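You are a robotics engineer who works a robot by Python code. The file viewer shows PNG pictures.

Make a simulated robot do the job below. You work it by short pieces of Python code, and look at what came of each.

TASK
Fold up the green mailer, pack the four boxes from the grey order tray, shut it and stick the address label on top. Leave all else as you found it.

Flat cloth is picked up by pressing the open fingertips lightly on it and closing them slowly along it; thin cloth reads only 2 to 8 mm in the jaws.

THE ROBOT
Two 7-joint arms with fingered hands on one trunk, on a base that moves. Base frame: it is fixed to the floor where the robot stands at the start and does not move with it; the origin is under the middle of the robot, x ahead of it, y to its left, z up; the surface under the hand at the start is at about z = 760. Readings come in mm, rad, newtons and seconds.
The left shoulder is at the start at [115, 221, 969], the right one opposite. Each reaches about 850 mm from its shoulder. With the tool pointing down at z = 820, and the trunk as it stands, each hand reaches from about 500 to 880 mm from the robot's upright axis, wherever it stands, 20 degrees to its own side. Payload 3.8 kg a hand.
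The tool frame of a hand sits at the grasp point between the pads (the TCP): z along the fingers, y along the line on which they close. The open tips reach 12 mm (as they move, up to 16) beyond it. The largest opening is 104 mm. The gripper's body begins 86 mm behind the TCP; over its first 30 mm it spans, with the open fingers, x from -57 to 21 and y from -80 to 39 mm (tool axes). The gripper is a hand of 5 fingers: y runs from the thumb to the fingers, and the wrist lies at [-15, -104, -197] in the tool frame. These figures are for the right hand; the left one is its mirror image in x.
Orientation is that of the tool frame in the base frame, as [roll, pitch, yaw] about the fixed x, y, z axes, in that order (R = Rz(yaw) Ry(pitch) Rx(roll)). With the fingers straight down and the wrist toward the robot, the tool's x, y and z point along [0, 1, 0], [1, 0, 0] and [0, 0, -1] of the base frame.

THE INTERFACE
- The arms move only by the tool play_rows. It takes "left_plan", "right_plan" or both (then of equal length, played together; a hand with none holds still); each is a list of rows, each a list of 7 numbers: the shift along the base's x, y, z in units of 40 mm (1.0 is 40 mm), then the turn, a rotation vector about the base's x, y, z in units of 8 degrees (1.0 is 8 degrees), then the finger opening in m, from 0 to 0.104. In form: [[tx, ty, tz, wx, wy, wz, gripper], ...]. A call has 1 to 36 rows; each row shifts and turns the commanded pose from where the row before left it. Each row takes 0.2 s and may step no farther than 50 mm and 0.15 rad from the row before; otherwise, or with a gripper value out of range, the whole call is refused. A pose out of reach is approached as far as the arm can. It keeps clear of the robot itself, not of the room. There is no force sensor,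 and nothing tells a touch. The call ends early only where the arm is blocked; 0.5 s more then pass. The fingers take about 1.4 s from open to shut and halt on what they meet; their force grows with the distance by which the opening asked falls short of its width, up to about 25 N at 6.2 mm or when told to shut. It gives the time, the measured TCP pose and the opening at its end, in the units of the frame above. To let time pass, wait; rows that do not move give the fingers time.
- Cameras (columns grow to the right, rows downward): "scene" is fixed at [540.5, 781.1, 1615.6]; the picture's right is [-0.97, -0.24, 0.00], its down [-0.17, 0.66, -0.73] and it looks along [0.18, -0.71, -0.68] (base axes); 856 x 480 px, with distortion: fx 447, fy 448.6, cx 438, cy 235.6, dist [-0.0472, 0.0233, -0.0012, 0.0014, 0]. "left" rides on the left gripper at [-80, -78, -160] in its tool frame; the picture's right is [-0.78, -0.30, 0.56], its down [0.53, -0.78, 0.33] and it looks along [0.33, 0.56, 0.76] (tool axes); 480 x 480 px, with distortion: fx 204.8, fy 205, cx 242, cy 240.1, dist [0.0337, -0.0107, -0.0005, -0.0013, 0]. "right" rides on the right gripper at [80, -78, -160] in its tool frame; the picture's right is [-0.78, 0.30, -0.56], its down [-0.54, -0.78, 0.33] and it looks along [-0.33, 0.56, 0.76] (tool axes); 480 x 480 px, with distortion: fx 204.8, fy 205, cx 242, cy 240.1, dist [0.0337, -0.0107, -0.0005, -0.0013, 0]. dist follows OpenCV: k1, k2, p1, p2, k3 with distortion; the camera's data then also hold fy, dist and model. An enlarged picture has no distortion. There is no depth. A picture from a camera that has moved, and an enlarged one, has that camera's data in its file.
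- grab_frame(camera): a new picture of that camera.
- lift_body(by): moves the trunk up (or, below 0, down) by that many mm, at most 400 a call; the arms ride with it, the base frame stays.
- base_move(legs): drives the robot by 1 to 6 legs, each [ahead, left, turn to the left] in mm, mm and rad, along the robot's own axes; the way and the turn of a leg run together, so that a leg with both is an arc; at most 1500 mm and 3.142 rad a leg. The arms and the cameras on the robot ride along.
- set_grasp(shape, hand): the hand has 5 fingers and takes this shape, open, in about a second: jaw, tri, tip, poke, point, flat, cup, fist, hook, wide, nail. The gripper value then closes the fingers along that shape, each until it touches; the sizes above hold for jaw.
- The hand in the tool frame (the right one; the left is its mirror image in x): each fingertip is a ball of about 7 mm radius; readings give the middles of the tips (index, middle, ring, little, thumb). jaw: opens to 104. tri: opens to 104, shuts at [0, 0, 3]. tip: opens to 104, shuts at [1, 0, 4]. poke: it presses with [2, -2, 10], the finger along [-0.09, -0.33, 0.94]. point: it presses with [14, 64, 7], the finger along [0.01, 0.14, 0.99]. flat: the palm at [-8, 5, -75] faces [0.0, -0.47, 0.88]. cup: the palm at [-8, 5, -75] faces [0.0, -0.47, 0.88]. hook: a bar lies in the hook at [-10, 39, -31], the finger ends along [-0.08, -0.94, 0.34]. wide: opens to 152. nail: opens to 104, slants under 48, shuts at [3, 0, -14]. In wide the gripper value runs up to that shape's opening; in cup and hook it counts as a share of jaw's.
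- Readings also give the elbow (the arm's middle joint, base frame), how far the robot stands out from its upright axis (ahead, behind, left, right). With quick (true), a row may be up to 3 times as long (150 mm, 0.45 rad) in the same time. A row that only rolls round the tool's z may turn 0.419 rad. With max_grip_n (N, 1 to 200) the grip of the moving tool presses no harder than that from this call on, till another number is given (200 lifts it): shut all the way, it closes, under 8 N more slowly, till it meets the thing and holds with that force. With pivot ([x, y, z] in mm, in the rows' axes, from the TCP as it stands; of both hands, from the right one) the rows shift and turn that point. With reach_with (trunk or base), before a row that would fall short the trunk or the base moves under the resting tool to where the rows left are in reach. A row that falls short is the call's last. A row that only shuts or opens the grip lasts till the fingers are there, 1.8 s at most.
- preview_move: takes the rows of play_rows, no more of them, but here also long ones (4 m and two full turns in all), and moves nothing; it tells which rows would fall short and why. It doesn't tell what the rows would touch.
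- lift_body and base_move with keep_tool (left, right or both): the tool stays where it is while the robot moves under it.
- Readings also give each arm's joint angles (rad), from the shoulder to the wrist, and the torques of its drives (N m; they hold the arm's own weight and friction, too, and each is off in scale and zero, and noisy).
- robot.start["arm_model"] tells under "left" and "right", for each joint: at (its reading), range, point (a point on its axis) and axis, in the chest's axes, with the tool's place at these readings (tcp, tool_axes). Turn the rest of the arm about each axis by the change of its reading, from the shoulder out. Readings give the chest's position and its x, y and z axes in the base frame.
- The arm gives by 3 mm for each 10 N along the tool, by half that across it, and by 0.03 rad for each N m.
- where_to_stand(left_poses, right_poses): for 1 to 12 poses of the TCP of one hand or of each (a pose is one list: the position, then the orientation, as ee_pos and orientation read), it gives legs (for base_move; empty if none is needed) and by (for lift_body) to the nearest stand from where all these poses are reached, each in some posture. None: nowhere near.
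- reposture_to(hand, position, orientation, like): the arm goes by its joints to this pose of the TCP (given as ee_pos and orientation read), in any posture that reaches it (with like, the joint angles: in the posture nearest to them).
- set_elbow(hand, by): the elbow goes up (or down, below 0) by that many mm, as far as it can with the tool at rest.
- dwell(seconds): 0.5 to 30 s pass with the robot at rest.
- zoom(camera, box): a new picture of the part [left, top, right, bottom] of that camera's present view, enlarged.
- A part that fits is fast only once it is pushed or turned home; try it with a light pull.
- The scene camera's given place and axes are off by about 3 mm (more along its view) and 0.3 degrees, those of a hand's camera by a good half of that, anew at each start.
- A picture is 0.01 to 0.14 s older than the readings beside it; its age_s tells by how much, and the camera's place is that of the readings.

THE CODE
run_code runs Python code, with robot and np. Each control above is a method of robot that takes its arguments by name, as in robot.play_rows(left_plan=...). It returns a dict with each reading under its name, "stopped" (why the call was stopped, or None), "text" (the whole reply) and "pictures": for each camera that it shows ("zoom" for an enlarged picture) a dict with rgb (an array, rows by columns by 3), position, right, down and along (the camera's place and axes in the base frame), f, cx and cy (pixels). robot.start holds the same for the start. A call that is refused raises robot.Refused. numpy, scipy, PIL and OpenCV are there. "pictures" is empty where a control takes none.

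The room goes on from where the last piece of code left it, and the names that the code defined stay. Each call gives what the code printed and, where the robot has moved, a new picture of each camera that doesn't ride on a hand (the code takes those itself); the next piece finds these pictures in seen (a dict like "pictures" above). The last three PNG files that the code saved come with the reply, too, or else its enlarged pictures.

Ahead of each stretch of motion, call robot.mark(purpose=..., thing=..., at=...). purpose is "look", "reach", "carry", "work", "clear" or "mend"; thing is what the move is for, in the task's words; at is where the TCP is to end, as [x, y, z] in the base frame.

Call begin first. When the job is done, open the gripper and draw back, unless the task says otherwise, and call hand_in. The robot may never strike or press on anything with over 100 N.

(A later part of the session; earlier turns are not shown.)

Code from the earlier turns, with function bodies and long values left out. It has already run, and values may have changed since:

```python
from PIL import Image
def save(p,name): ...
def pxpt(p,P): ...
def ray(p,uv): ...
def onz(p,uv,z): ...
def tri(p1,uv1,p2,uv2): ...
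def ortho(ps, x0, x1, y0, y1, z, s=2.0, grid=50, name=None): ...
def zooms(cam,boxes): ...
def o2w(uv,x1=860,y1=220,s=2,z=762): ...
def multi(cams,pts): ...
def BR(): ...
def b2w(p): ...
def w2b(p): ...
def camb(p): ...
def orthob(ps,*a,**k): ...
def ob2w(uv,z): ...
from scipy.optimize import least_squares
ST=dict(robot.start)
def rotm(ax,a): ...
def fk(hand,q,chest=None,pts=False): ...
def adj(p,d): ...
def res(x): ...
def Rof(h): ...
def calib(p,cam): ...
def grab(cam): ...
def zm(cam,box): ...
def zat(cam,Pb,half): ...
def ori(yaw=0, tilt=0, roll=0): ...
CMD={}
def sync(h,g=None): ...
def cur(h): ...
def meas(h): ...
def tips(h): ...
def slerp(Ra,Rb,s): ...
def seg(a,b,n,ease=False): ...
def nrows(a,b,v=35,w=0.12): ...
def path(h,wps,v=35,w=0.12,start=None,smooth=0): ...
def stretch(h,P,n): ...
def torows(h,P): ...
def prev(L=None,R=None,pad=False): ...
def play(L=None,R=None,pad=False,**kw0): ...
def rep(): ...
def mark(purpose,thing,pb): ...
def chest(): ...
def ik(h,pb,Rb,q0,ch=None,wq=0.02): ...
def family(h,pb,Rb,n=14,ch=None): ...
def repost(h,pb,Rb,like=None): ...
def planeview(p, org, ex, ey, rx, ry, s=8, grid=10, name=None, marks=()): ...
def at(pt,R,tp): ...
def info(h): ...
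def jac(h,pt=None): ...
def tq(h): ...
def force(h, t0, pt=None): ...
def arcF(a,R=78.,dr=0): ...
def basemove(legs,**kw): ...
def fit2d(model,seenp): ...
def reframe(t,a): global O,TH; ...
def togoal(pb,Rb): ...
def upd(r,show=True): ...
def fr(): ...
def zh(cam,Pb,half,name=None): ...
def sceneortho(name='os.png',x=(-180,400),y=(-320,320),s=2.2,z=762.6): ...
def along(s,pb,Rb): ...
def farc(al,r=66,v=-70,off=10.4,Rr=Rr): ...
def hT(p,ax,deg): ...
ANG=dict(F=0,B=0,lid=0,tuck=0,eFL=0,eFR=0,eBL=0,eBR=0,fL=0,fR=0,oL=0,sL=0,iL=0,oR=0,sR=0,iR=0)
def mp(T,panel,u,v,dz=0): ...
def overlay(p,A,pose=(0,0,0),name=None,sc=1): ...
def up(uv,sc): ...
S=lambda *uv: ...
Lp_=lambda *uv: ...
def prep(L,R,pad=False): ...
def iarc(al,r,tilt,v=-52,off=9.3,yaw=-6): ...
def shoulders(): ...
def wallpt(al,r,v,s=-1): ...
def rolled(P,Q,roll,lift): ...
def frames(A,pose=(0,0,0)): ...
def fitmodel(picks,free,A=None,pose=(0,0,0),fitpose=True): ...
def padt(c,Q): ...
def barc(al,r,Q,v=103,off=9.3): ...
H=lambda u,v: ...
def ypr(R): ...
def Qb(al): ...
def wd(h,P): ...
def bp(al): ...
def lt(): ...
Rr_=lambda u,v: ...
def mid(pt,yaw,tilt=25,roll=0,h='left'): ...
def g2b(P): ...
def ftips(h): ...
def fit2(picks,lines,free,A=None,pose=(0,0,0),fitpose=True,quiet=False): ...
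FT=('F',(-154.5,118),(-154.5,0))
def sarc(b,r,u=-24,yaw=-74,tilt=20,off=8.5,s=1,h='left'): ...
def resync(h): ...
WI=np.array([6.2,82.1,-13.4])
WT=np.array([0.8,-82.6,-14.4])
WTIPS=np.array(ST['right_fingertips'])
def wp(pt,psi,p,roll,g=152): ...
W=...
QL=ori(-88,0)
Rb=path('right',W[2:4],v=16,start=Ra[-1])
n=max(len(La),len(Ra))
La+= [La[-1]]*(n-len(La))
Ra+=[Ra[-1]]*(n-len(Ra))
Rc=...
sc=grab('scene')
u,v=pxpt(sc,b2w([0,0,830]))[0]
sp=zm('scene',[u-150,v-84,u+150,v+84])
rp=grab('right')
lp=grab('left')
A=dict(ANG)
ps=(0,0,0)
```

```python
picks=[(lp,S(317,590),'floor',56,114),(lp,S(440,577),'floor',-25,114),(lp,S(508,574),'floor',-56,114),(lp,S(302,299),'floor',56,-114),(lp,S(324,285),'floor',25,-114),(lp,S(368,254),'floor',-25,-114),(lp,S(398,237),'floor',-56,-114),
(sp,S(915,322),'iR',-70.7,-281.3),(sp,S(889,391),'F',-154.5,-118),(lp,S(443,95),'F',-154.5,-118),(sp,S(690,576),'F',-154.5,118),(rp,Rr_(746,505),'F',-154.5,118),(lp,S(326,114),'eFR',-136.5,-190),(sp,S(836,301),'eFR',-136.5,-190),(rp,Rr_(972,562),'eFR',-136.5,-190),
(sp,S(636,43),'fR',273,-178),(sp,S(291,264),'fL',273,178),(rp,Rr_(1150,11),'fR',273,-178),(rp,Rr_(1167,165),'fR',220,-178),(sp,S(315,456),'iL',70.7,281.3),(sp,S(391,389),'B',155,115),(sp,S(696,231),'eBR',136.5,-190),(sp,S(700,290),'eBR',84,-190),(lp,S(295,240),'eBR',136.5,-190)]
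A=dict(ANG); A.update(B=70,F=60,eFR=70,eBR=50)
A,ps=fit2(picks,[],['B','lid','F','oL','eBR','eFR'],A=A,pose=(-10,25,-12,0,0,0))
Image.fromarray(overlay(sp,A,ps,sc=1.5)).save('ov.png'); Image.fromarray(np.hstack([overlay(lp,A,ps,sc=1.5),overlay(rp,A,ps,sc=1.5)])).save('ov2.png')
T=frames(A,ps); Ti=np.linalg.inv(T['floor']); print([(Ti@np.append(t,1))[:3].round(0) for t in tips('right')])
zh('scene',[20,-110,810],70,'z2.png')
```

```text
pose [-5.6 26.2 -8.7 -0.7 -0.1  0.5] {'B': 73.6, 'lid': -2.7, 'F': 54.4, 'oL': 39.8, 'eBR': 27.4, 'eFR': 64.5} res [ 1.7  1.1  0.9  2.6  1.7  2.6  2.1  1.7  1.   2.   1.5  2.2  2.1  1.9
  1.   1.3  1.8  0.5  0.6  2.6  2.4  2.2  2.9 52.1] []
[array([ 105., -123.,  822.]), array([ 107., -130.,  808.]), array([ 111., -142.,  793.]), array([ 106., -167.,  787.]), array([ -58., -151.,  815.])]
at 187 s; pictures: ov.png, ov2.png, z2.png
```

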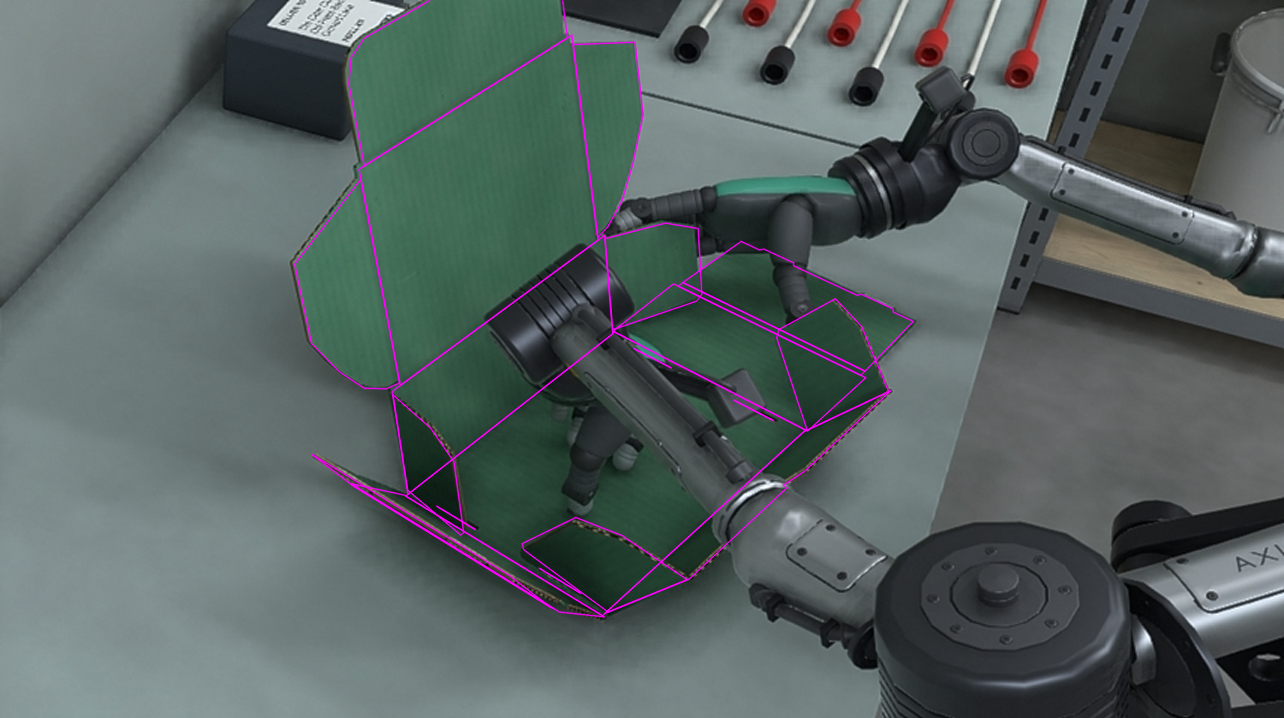

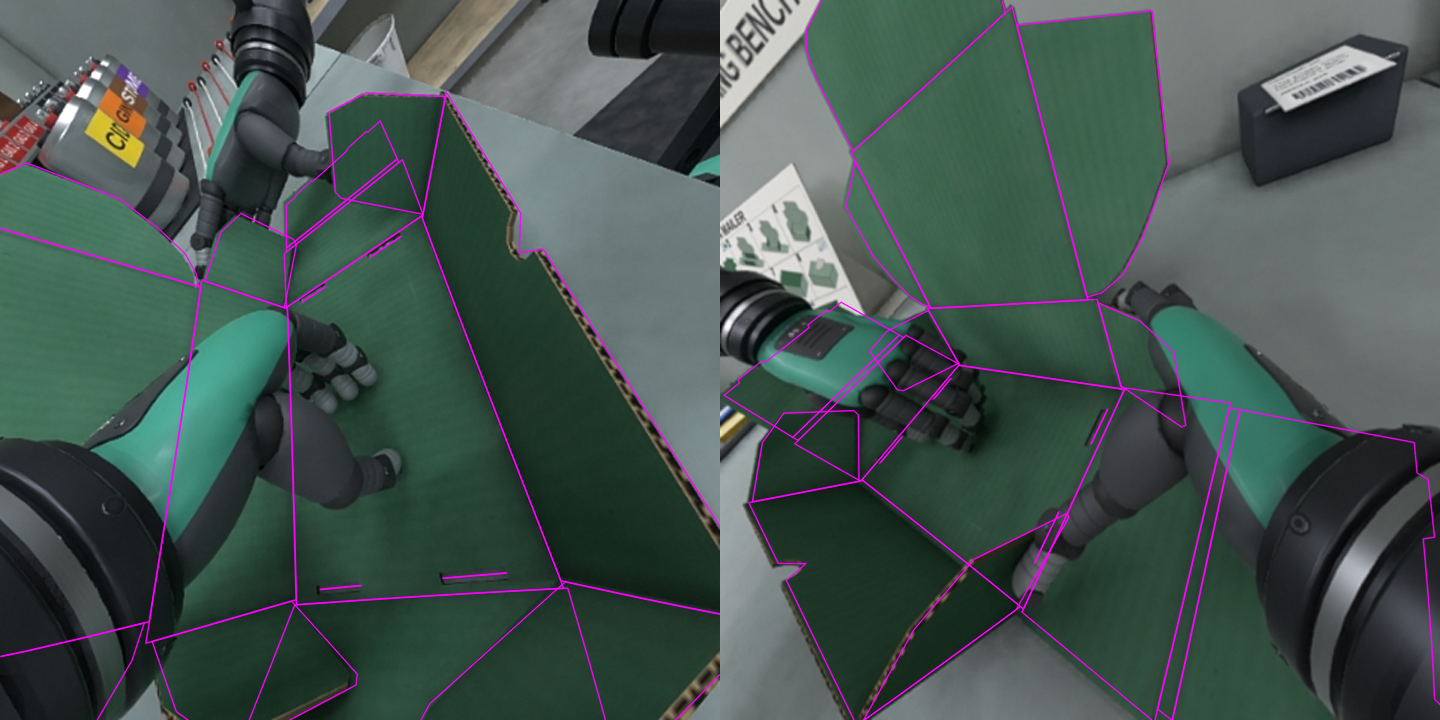

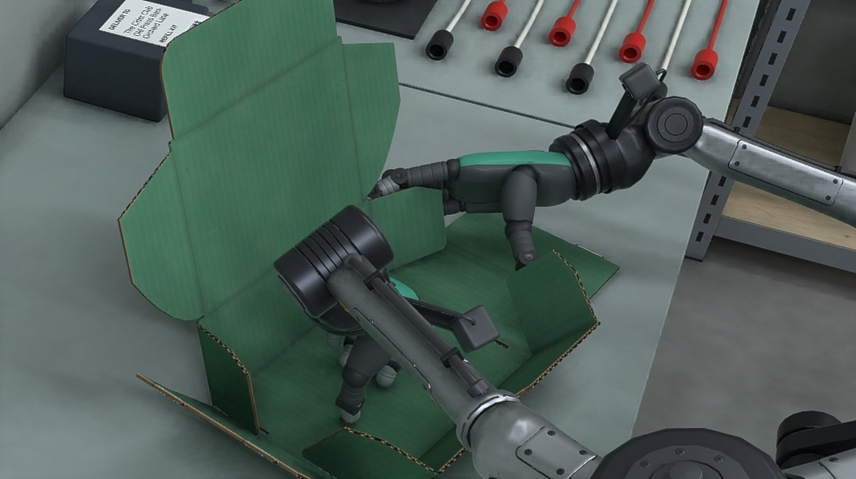

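```python
reframe((-5.6,26.2),np.radians(-8.7)); ANG.update(B=74,F=56,oL=40,eBR=27,eFR=40)
DW=np.linalg.norm(WI-WT)
def wq(Tp,iv,iz,roll,g=152):
    Tp=np.array(Tp,float); d=np.array([0,iv-Tp[1],iz-Tp[2]]); d[0]=np.sqrt(DW**2-d@d)
    def f(x):
        Q=rotm([0,0,1],x[0])@rotm([0,1,0],-x[1])@ori(0,0,roll); return Q@(WI-WT)-d
    x=least_squares(f,[0.01,0.1]).x; Q=rotm([0,0,1],x[0])@rotm([0,1,0],-x[1])@ori(0,0,roll); return (at(Tp,Q,WT),Q,g)
print(tips('right').round(0),(cur('right')[0]+WTIPS@cur('right')[1].T).round(0))
Ra=[wq((-70,-151,809),-129,817,61),wq((-82,-150,798),-136,815,60),wq((-91,-146,784),-142,813,59),wq((-96,-138,773),-146,810,58),wq((-97,-126,771),-147,809,58),wq((-97,-114,771),-147,809,58)]
for P in Ra: print((P[0]+WTIPS@P[1].T).round(0).tolist(),wd('right',P)[0])
c=cur('left'); La=[(c[0]+[0,0,-6],c[1],c[2])]
r=prev(La,[cur('right')]+Ra,pad=True)
if 'fall short' not in r['text']:
    mark('mend','green mailer: front and back walls',Ra[-1][0])
    play(La,[cur('right')]+Ra,pad=True)
    sc=grab('scene'); u,v=pxpt(sc,b2w([0,-60,810]))[0]
    sp=zm('scene',[u-130,v-73,u+130,v+73]); rp=grab('right'); lp=grab('left')
    A=dict(ANG); A.update(B=88,eBR=48,eBL=85); ps=(0,0,0)
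    Image.fromarray(overlay(sp,A,ps,sc=1.5)).save('ov.png'); Image.fromarray(np.hstack([overlay(lp,A,ps,sc=1.5),overlay(rp,A,ps,sc=1.5)])).save('ov2.png')
    zh('right',tips('right')[4],45,'z1.png')
    print(tips('left').round(0),tips('right').round(0))
```

```text
frame [ 449.1 -202.6    0. ] -30.5 edge [array([-178., -106.,  760.]), array([-267.,  180.,  760.])]
[[ 106. -123.  821.]
 [ 107. -130.  806.]
 [ 111. -142.  792.]
 [ 106. -167.  785.]
 [ -57. -151.  815.]] [[ 107. -121.  817.]
 [ 107. -128.  801.]
 [ 110. -139.  787.]
 [ 106. -165.  781.]
 [ -55. -150.  810.]]
[[93.0, -129.0, 817.0], [93.0, -136.0, 801.0], [96.0, -147.0, 788.0], [90.0, -173.0, 782.0], [-70.0, -151.0, 809.0]] 345.0
[[81.0, -136.0, 815.0], [82.0, -143.0, 799.0], [85.0, -155.0, 786.0], [78.0, -180.0, 780.0], [-82.0, -150.0, 798.0]] 334.0
[[71.0, -142.0, 813.0], [72.0, -150.0, 797.0], [76.0, -162.0, 785.0], [68.0, -186.0, 779.0], [-91.0, -146.0, 784.0]] 329.0
[[64.0, -146.0, 810.0], [66.0, -154.0, 794.0], [69.0, -166.0, 782.0], [59.0, -191.0, 777.0], [-96.0, -138.0, 773.0]] 326.0
[[62.0, -147.0, 809.0], [63.0, -155.0, 793.0], [65.0, -168.0, 781.0], [54.0, -191.0, 776.0], [-97.0, -126.0, 771.0]] 323.0
[[60.0, -147.0, 809.0], [60.0, -155.0, 793.0], [61.0, -168.0, 781.0], [48.0, -190.0, 776.0], [-97.0, -114.0, 771.0]] 322.0
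preview 7 rows: every row is in reach
left fingertips at the last pose, as now bent (base frame): [[439.0, -198.0, 757.0], [456.0, -201.0, 758.0], [472.0, -203.0, 762.0], [486.0, -212.0, 774.0], [465.0, -143.0, 759.0]]
right fingertips at the last pose, as now bent (base frame): [[426.0, -361.0, 809.0], [423.0, -369.0, 795.0], [417.0, -380.0, 783.0], [395.0, -394.0, 777.0], [307.0, -251.0, 772.0]]
t 188.7
  left [-10.9  31.  774.9] err [ 0.5 -1.4 12.9] [ 0.5 -0.2 -0.3] w 38.1 q [ 1.38  0.66 -1.44  1.53  1.83 -1.08 -1.07] elbow [-317.  264. 1010.]
  right [ -15.5 -121.7  786.2] err [-1.5 -0.4  6.3] [ 0.1 -0.1  0.2] w 151.6 q [-0.49 -0.07 -0.16  2.3   0.14 -0.36  0.74] elbow [-470. -410.  856.]
[[-13.   8. 772.]
 [  4.   5. 772.]
 [ 20.  10. 775.]
 [ 36.   9. 786.]
 [-17.  59. 772.]] [[  58. -147.  815.]
 [  60. -156.  802.]
 [  61. -170.  789.]
 [  48. -192.  783.]
 [ -99. -116.  775.]]
at 189 s; pictures: scene, ov.png, ov2.png, z1.png
```

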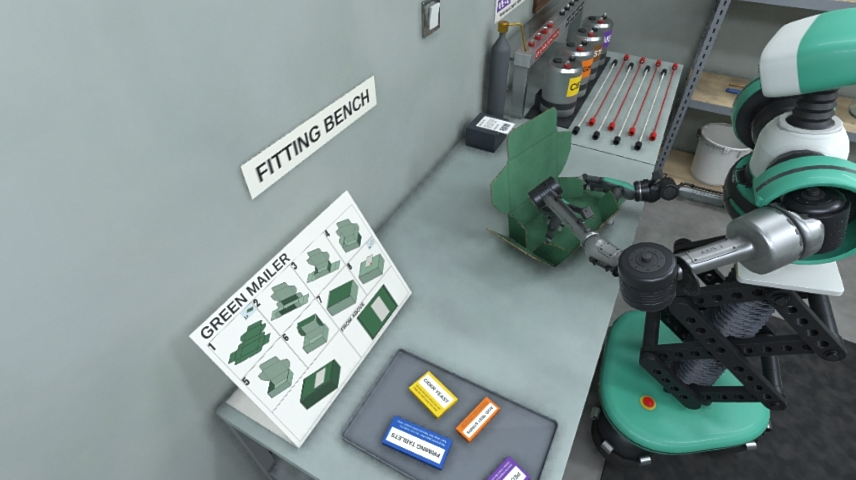

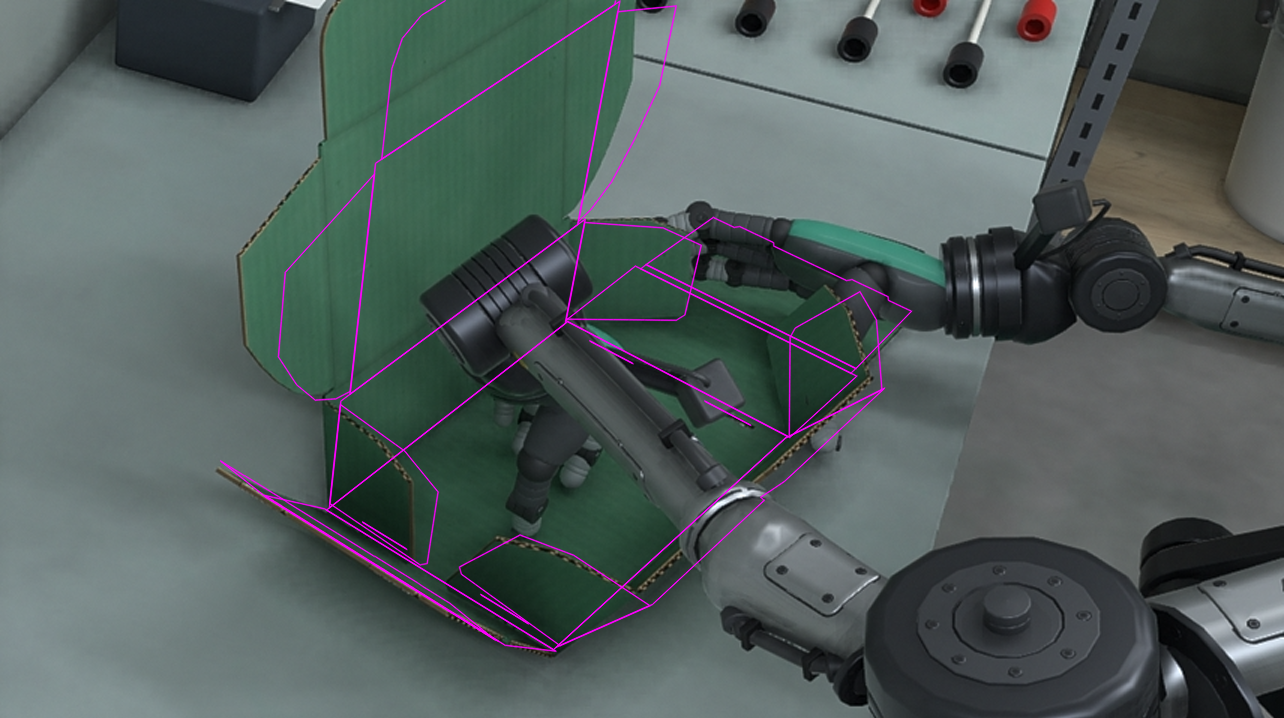

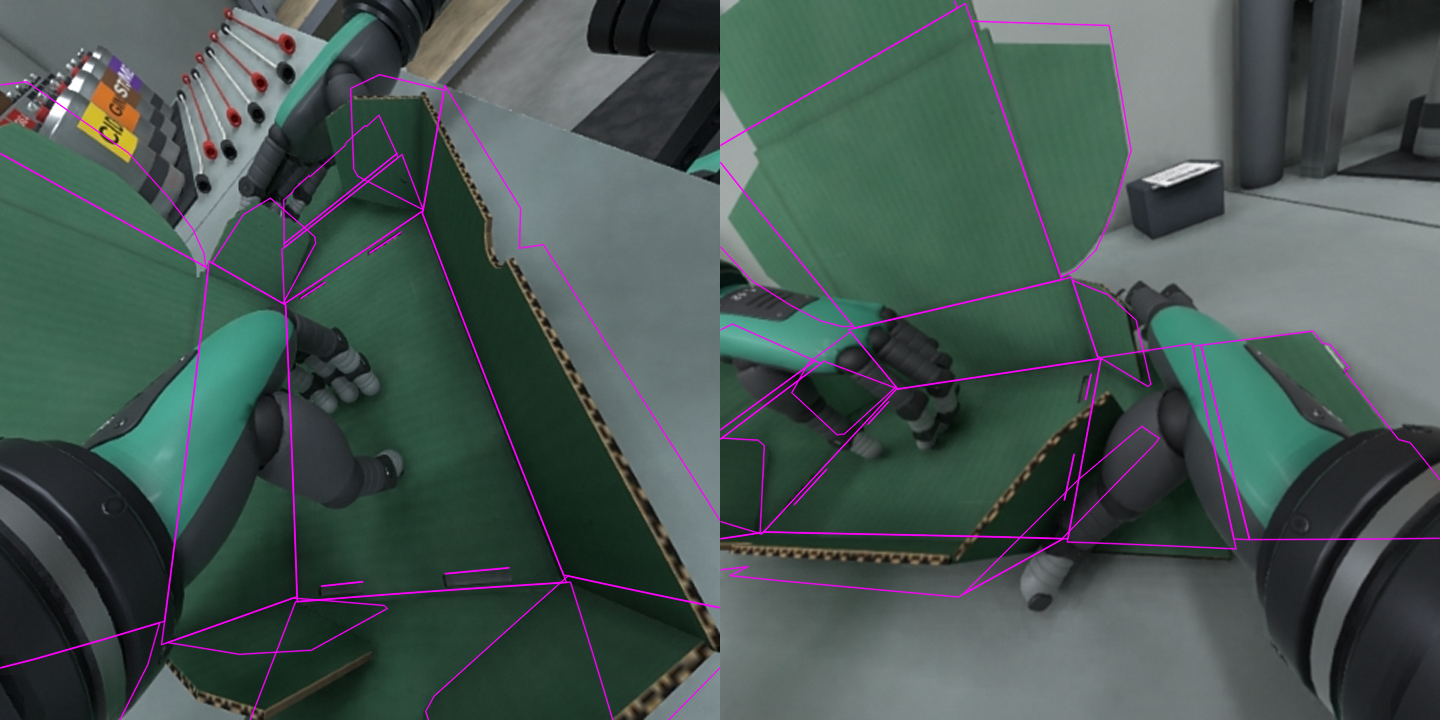

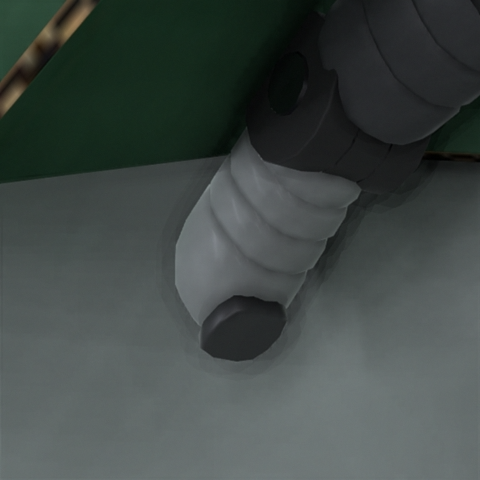

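```python
Rb=[wq((-94,-109,778),-141,809,58),wq((-90,-108,786),-133,810,59),wq((-87,-108,795),-124,811,60),wq((-84,-108,802),-115,812,61),wq((-82,-108,806),-107,812,62),wq((-81,-108,808),-100,812,63)]
for P in Rb: print((P[0]+WTIPS@P[1].T).round(0).tolist(),wd('right',P)[0])
mark('work','green mailer: front and back walls',Rb[-1][0])
play(None,Rb)
sc=grab('scene'); u,v=pxpt(sc,b2w([0,0,820]))[0]
sp=zm('scene',[u-140,v-79,u+140,v+79]); rp=grab('right'); lp=grab('left')
A=dict(ANG); A.update(B=90,F=90,eBR=35,eFR=50,eBL=85,eFL=85,oL=30); ps=(0,2,0)
Image.fromarray(overlay(sp,A,ps,sc=1.5)).save('ov.png'); Image.fromarray(np.hstack([overlay(lp,A,ps,sc=1.5),overlay(rp,A,ps,sc=1.5)])).save('ov2.png')
print(tips('left').round(0),tips('right').round(0))
```

```text
[[65.0, -141.0, 809.0], [64.0, -149.0, 793.0], [65.0, -162.0, 781.0], [52.0, -184.0, 776.0], [-94.0, -109.0, 778.0]] 318.0
[[71.0, -133.0, 810.0], [70.0, -141.0, 794.0], [71.0, -153.0, 781.0], [59.0, -176.0, 776.0], [-90.0, -108.0, 786.0]] 320.0
[[76.0, -124.0, 811.0], [75.0, -131.0, 795.0], [76.0, -143.0, 782.0], [65.0, -167.0, 777.0], [-87.0, -108.0, 795.0]] 322.0
[[80.0, -115.0, 812.0], [79.0, -122.0, 796.0], [80.0, -134.0, 783.0], [70.0, -158.0, 777.0], [-84.0, -108.0, 802.0]] 327.0
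[[83.0, -107.0, 812.0], [81.0, -114.0, 796.0], [83.0, -125.0, 782.0], [74.0, -149.0, 776.0], [-82.0, -108.0, 806.0]] 333.0
[[84.0, -100.0, 812.0], [82.0, -107.0, 795.0], [84.0, -118.0, 782.0], [76.0, -142.0, 776.0], [-81.0, -108.0, 808.0]] 339.0
t 190.7
  left [ -7.9  31.2 774.2] err [ 3.5 -1.3 12.2] [-0.  -0.6 -0.1] w 38.3 q [ 1.37  0.66 -1.44  1.52  1.84 -1.08 -1.09] elbow [-314.  265. 1014.]
  right [  0.  -96.6 799.4] err [-1.2 -3.4 -1.2] [-0.2 -0.7  0.1] w 151.5 q [-0.21  0.33 -0.17  2.22  0.55 -0.57  0.93] elbow [-350. -490.  836.]
[[ -9.   6. 770.]
 [  7.   5. 771.]
 [ 23.  10. 775.]
 [ 39.  10. 786.]
 [-12.  59. 771.]] [[  83. -104.  812.]
 [  83. -110.  797.]
 [  85. -122.  783.]
 [  79. -148.  776.]
 [ -83. -114.  804.]]
at 191 s; pictures: scene, ov.png, ov2.png
```

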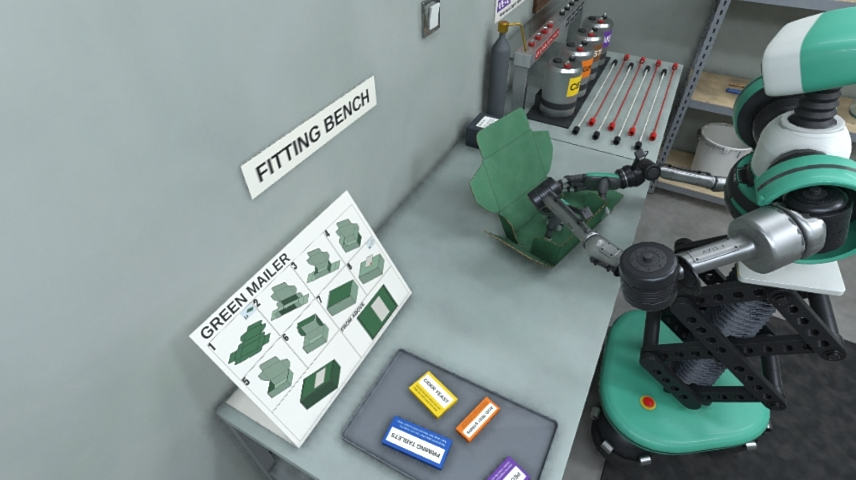

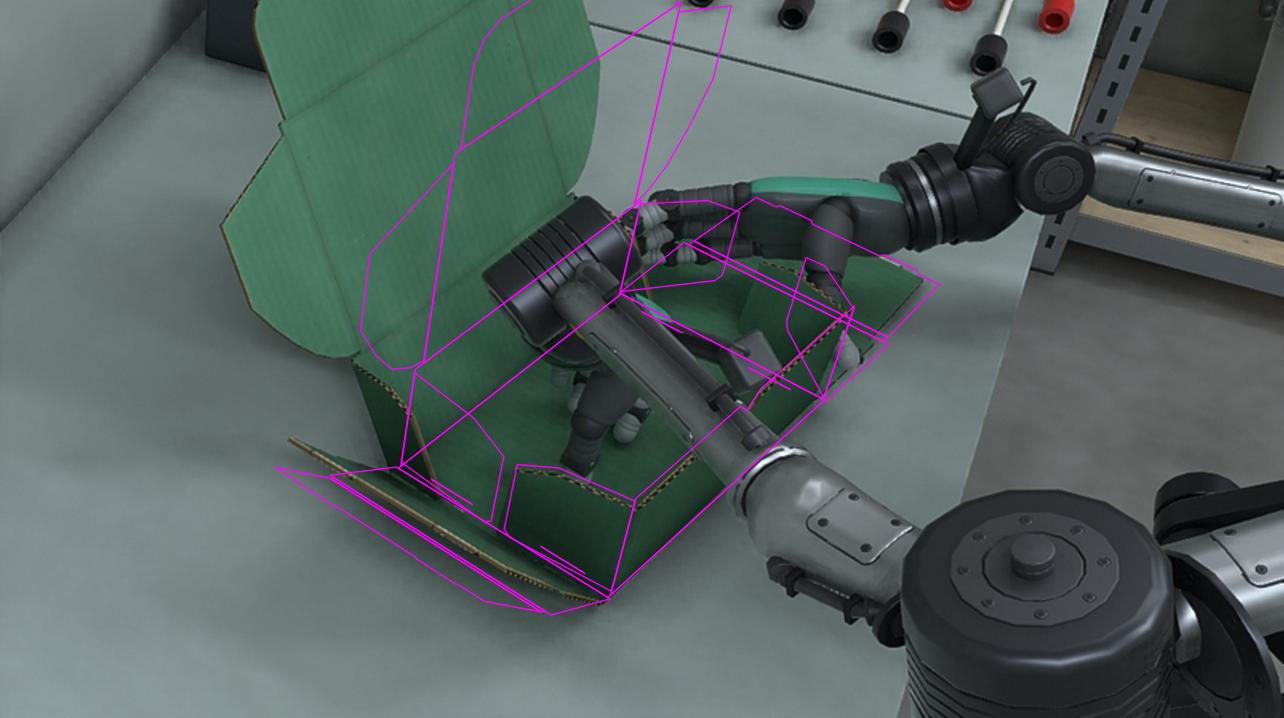

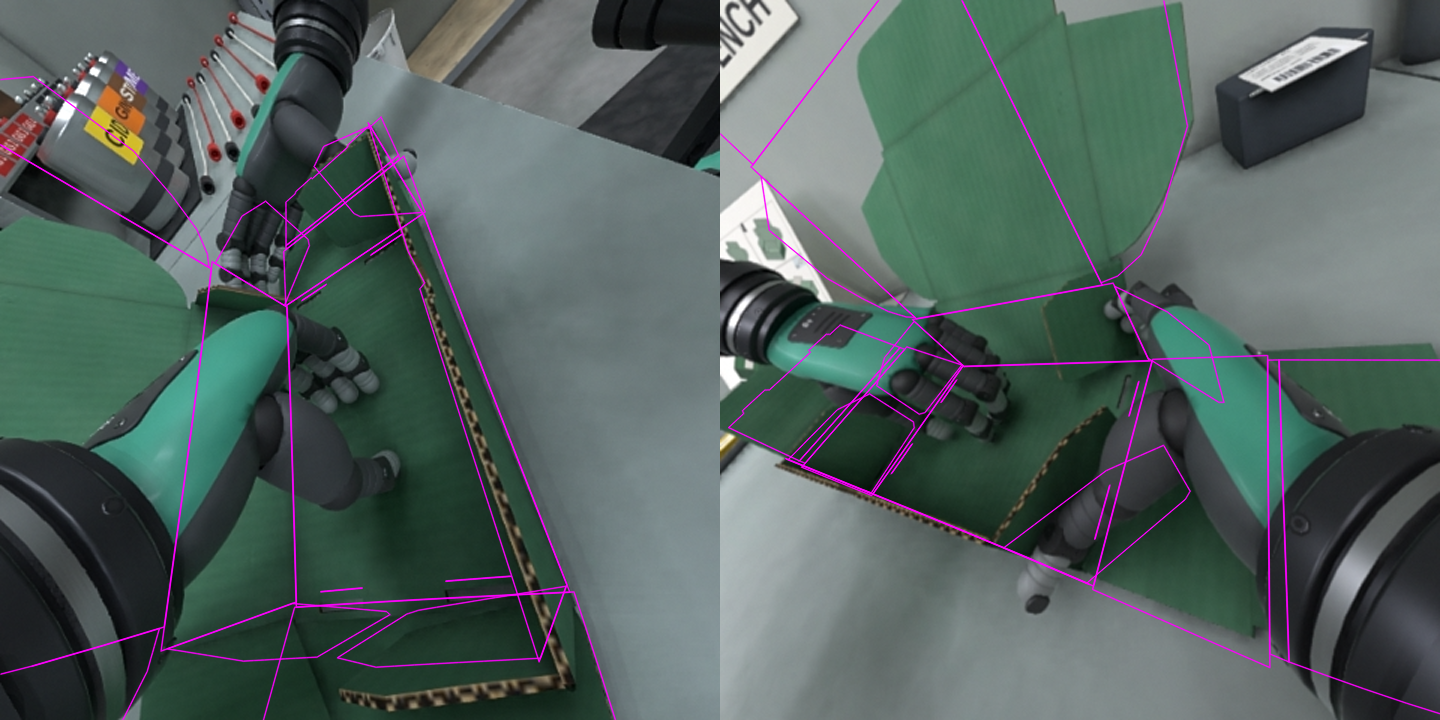

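```python
picks=[(lp,S(321,609),'floor',56,114),(lp,S(445,597),'floor',-25,114),(lp,S(365,262),'floor',-25,-114),(rp,Rr_(1129,378),'floor',56,-114),(rp,Rr_(1119,405),'floor',25,-114),
(sp,S(923,281),'iR',-70.7,-281.3),(rp,Rr_(1255,635),'oR',-78,-199.4),(sp,S(846,316),'F',-154.5,-118),(lp,S(369,131),'F',-154.5,-118),(rp,Rr_(998,542),'F',-154.5,-118),(sp,S(636,507),'F',-154.5,118),(lp,S(571,684),'F',-154.5,118),(rp,Rr_(776,466),'F',-154.5,118),(sp,S(759,263),'eFR',-136.5,-190),(rp,Rr_(1104,408),'eFR',-136.5,-190),
(sp,S(221,225),'fL',273,178),(rp,Rr_(1181,5),'fR',273,-178),(rp,Rr_(863,207),'fL',273,178),(sp,S(289,439),'iL',70.7,281.3),(sp,S(354,363),'B',155,115),(rp,Rr_(1043,308),'eBR',136.5,-190),(rp,Rr_(1060,380),'eBR',84,-190),(sp,S(520,470),'eFL',-136.5,190),(lp,S(341,694),'eFL',-136.5,190)]
A=dict(ANG); A.update(B=58,F=88,eFR=80,eBR=120,eFL=80)
A,ps=fit2(picks,[],['B','lid','F','oL','eBR','eFR','eFL'],A=A,pose=(3,5,0))
Image.fromarray(overlay(sp,A,ps,sc=1.5)).save('ov.png'); Image.fromarray(np.hstack([overlay(lp,A,ps,sc=1.5),overlay(rp,A,ps,sc=1.5)])).save('ov2.png')
T=frames(A,ps); Ti=np.linalg.inv(T['floor']); print([(Ti@np.append(t,1))[:3].round(0) for t in tips('right')])
```

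```text
pose [2.6 9.3 1.4] {'B': 61.0, 'lid': -0.3, 'F': 86.2, 'oL': 38.6, 'eBR': 121.5, 'eFR': 72.5, 'eFL': 85.0} res [0.4 2.  1.7 2.2 2.8 0.9 0.6 4.1 1.5 2.6 1.2 1.9 1.5 0.4 1.7 0.5 0.3 1.
 0.3 3.1 0.6 1.5 1.9 0.2] []
[array([  78., -115.,  812.]), array([  78., -122.,  797.]), array([  79., -133.,  783.]), array([  72., -159.,  776.]), array([ -89., -121.,  804.])]
at 191 s; pictures: ov.png, ov2.png
```

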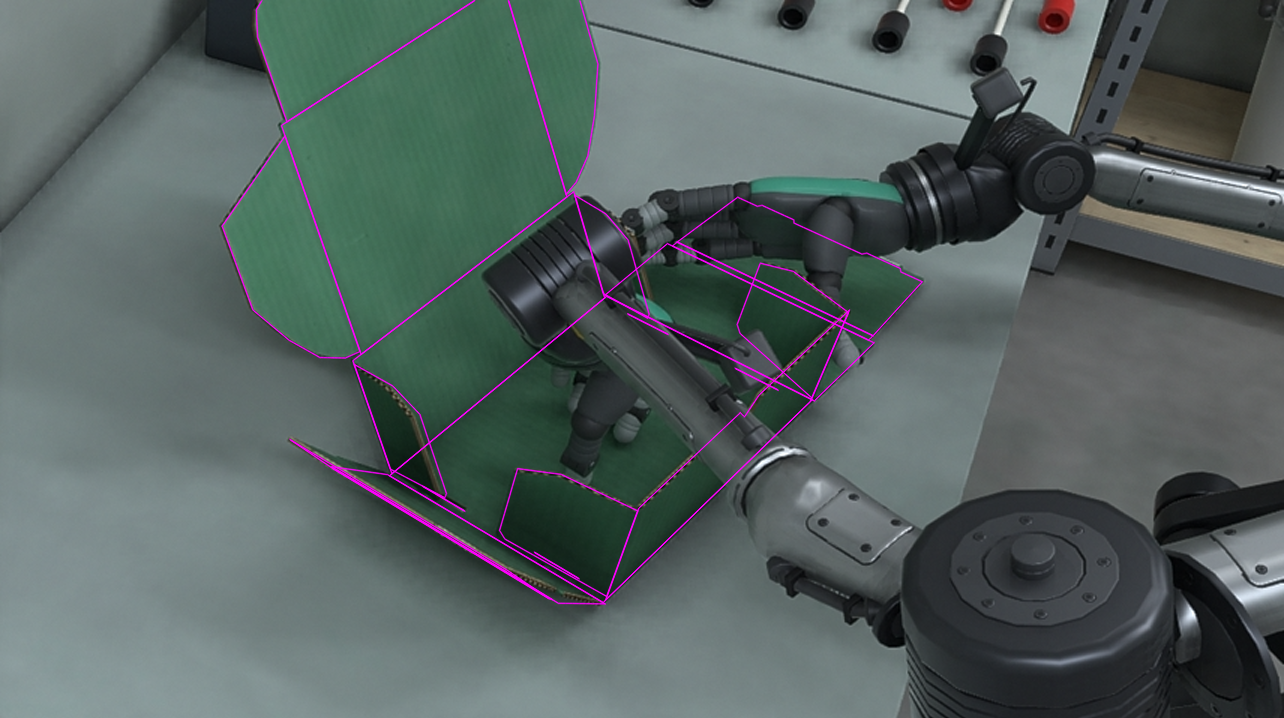

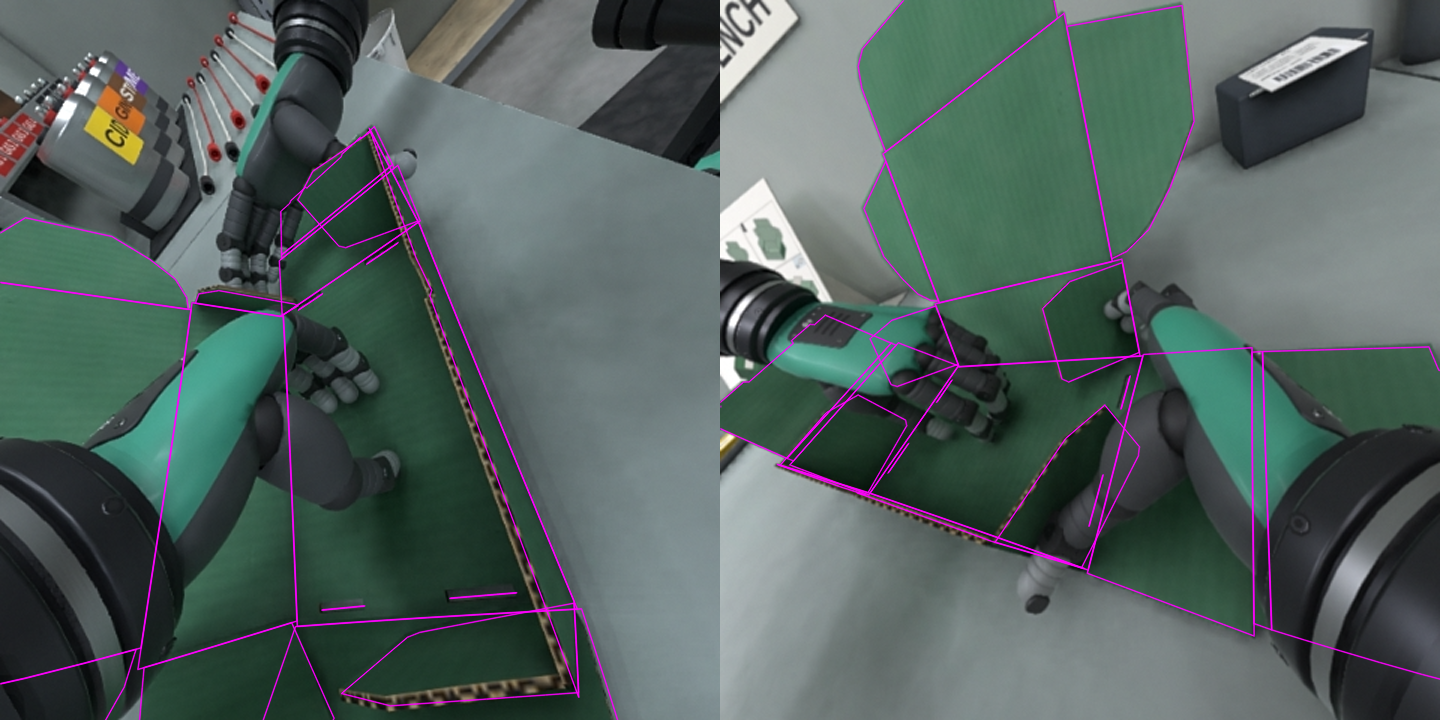

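```python
reframe((2.6,9.3),np.radians(1.4)); ANG.update(B=61,F=86,oL=39,eBR=62,eFR=60,eFL=85,eBL=66)
Ra=[wq((-89,-115,811),-115,822,56),wq((-90,-113,817),-118,835,47),wq((-90,-110,822),-121,848,37),wq((-90,-107,826),-124,858,26),wq((-89,-105,828),-126,864,14),wq((-87,-104,828),-127,866,3)]
for P in Ra: print((P[0]+WTIPS@P[1].T).round(0).tolist(),wd('right',P)[0])
r=prev(None,Ra)
if 'fall short' not in r['text']:
    mark('mend','green mailer: back wall',Ra[-1][0])
    play(None,Ra)
    sc=grab('scene'); u,v=pxpt(sc,b2w([0,-20,830]))[0]
    sp=zm('scene',[u-140,v-79,u+140,v+79]); rp=grab('right'); lp=grab('left')
    A=dict(ANG); ps=(0,0,0)
    Image.fromarray(overlay(sp,A,ps,sc=1.5)).save('ov.png'); Image.fromarray(np.hstack([overlay(lp,A,ps,sc=1.5),overlay(rp,A,ps,sc=1.5)])).save('ov2.png')
    print(tips('left').round(0),tips('right').round(0))
```

```text
frame [ 456.1 -195.9    0. ] -29.1 edge [array([-183., -111.,  760.]), array([-266.,  177.,  760.])]
[[75.0, -115.0, 822.0], [74.0, -123.0, 806.0], [76.0, -136.0, 794.0], [67.0, -161.0, 791.0], [-89.0, -115.0, 811.0]] 322.0
[[74.0, -118.0, 835.0], [73.0, -129.0, 821.0], [74.0, -143.0, 811.0], [65.0, -168.0, 811.0], [-90.0, -113.0, 817.0]] 301.0
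[[72.0, -121.0, 848.0], [71.0, -134.0, 836.0], [72.0, -150.0, 829.0], [61.0, -174.0, 833.0], [-90.0, -110.0, 822.0]] 289.0
[[71.0, -124.0, 858.0], [69.0, -139.0, 849.0], [69.0, -156.0, 845.0], [56.0, -178.0, 853.0], [-90.0, -107.0, 826.0]] 288.0
[[70.0, -126.0, 864.0], [68.0, -143.0, 858.0], [66.0, -160.0, 858.0], [52.0, -178.0, 870.0], [-89.0, -105.0, 828.0]] 304.0
[[72.0, -127.0, 866.0], [68.0, -144.0, 863.0], [65.0, -161.0, 866.0], [50.0, -176.0, 882.0], [-87.0, -104.0, 828.0]] 329.0
preview 11 rows: every row is in reach
right fingertips at the last pose, as now bent (base frame): [[457.0, -342.0, 867.0], [447.0, -356.0, 865.0], [436.0, -369.0, 868.0], [416.0, -377.0, 885.0], [326.0, -245.0, 829.0]]
t 193.7
  left [-12.1  22.8 775.2] err [ 1.4 -0.7 13.2] [-0.  -0.1 -0.3] w 36.1 q [ 1.38  0.66 -1.44  1.52  1.84 -1.08 -1.08] elbow [-310.  265. 1012.]
  right [  -7.1 -119.2  841.3] err [-2.4 -0.4  7.9] [ 0.4 -0.8  1.3] w 151.7 q [ 0.33  0.15 -0.73  2.25 -0.64 -1.82  0.98] elbow [-254. -380.  818.]
[[-13.  -5. 771.]
 [  3.  -2. 771.]
 [ 19.   1. 775.]
 [ 35.  -0. 787.]
 [-18.  45. 773.]] [[  68. -126.  876.]
 [  67. -142.  874.]
 [  65. -160.  877.]
 [  51. -178.  893.]
 [ -92. -104.  836.]]
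at 194 s; pictures: scene, ov.png, ov2.png
```

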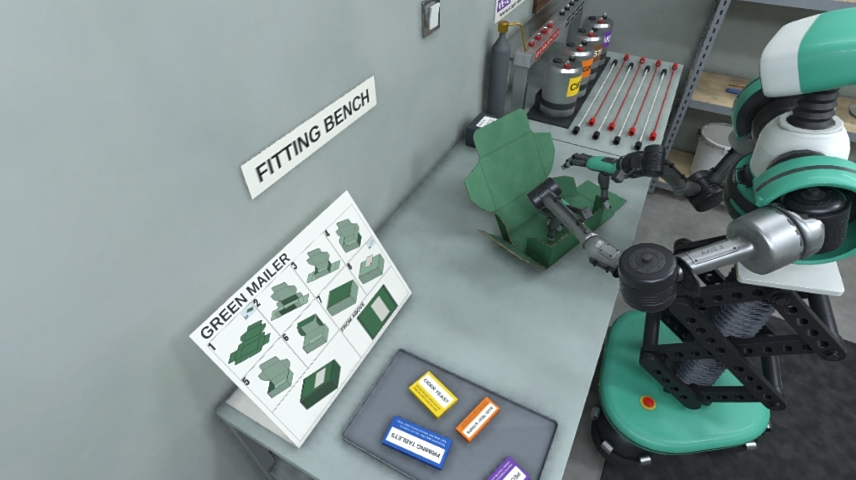

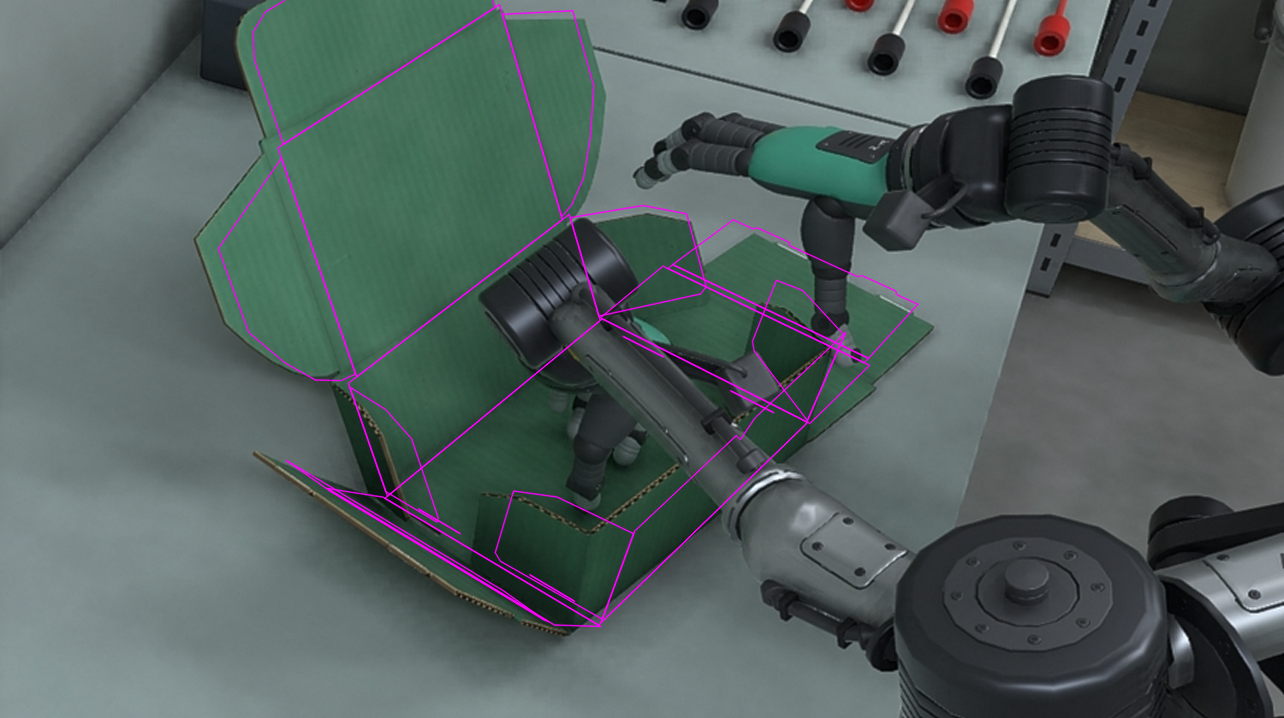

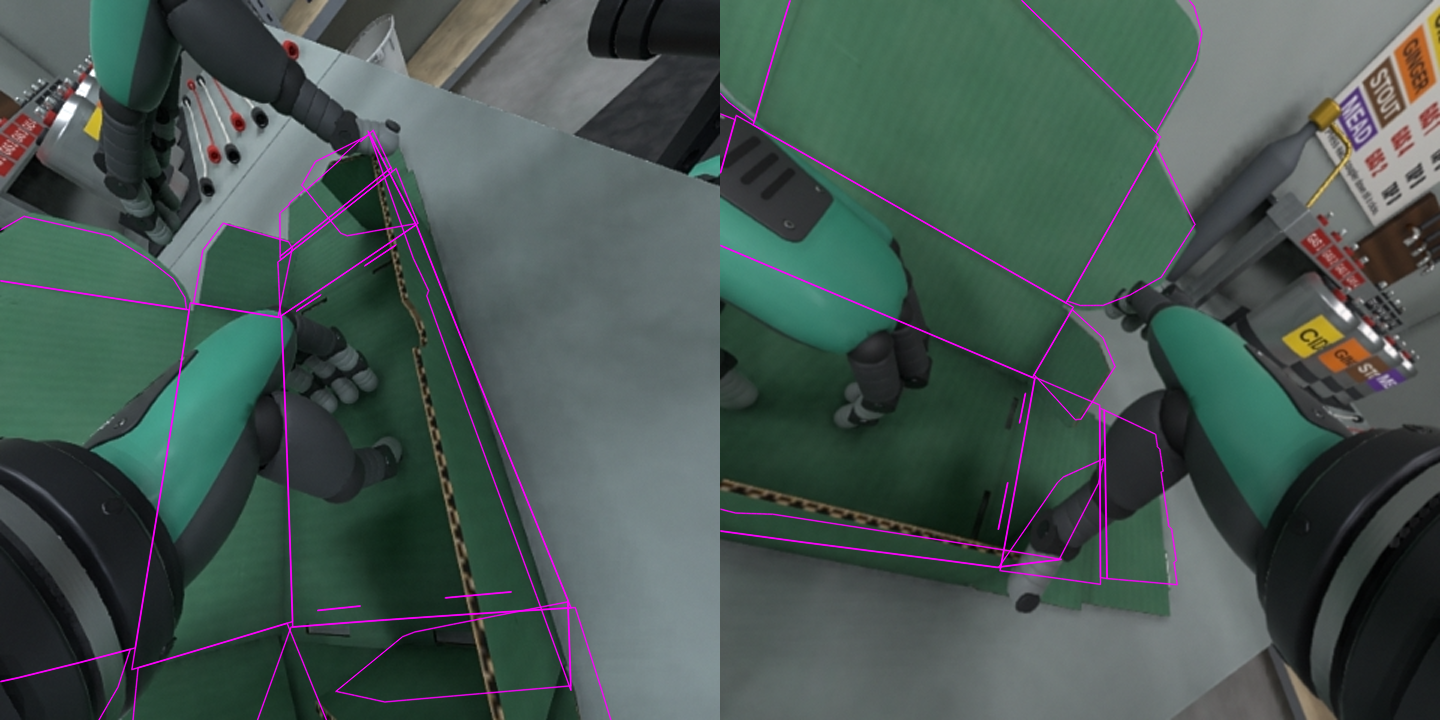

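```python
picks=[(lp,S(308,629),'floor',56,114),(lp,S(348,634),'floor',25,114),(lp,S(436,640),'floor',-25,114),(lp,S(373,272),'floor',-25,-114),(lp,S(326,299),'floor',25,-114),(rp,Rr_(1015,398),'floor',56,-114),(rp,Rr_(1008,428),'floor',25,-114),(rp,Rr_(987,492),'floor',-25,-114),
(sp,S(934,327),'iR',-70.7,-281.3),(sp,S(754,234),'iR',70.7,-281.3),(rp,Rr_(1169,615),'iR',-70.7,-281.3),(sp,S(590,532),'F',-154.5,118),(lp,S(372,156),'F',-154.5,-118),(sp,S(769,304),'eFR',-136.5,-190),(lp,S(320,175),'eFR',-136.5,-190),
(sp,S(195,238),'fL',273,178),(sp,S(583,21),'fR',273,-178),(sp,S(254,453),'iL',70.7,281.3),(sp,S(335,384),'B',155,115),(sp,S(689,221),'eBR',136.5,-190),(sp,S(648,213),'eBR',149,-165),(lp,S(224,226),'eBR',136.5,-190),(lp,S(291,243),'eBR',84,-190),(rp,Rr_(1110,366),'eBR',136.5,-190),(sp,S(480,494),'eFL',-136.5,190),(lp,S(196,303),'B',152.5,-118)]
lines=[(rp,Rr_(740,488),*FT),(rp,Rr_(950,539),*FT),(lp,S(490,690),*FT)]
A=dict(ANG); A.update(F=95)
A,ps=fit2(picks,lines,['B','lid','F','oL','eBR','eFR','eFL'],A=A,pose=(0,12,-4,0,0,0))
Image.fromarray(overlay(sp,A,ps,sc=1.5)).save('ov.png'); Image.fromarray(np.hstack([overlay(lp,A,ps,sc=1.5),overlay(rp,A,ps,sc=1.5)])).save('ov2.png')
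T=frames(A,ps); Ti=np.linalg.inv(T['floor']); print([(Ti@np.append(t,1))[:3].round(0) for t in tips('right')])
zh('left',tips('right')[4],50,'z1.png')
print(ST['right_fingertips'])
```

```text
pose [-0.1 12.5 -4.2  0.7 -0.3  0.1] {'B': 58.1, 'lid': 2.4, 'F': 91.6, 'oL': 39.1, 'eBR': 61.6, 'eFR': 56.3, 'eFL': 88.2} res [ 0.2  1.6  1.1  1.6  1.7  1.3  2.1  2.3  0.   0.2  1.5  0.3  5.5  6.
 10.8  1.1  2.3  0.7  4.4  0.3  1.9  2.6  2.7  1.7  0.2  1.4] [-1.4 -1.3  1.1]
[array([  78., -133.,  875.]), array([  78., -150.,  873.]), array([  78., -168.,  875.]), array([  65., -187.,  891.]), array([ -84., -123.,  834.])]
[[6.4, 81.5, -14.8], [-10.0, 82.6, -13.3], [-28.4, 84.3, -17.0], [-46.5, 77.1, -36.6], [3.0, -85.3, -16.0]]
at 194 s; pictures: ov.png, ov2.png, z1.png
```

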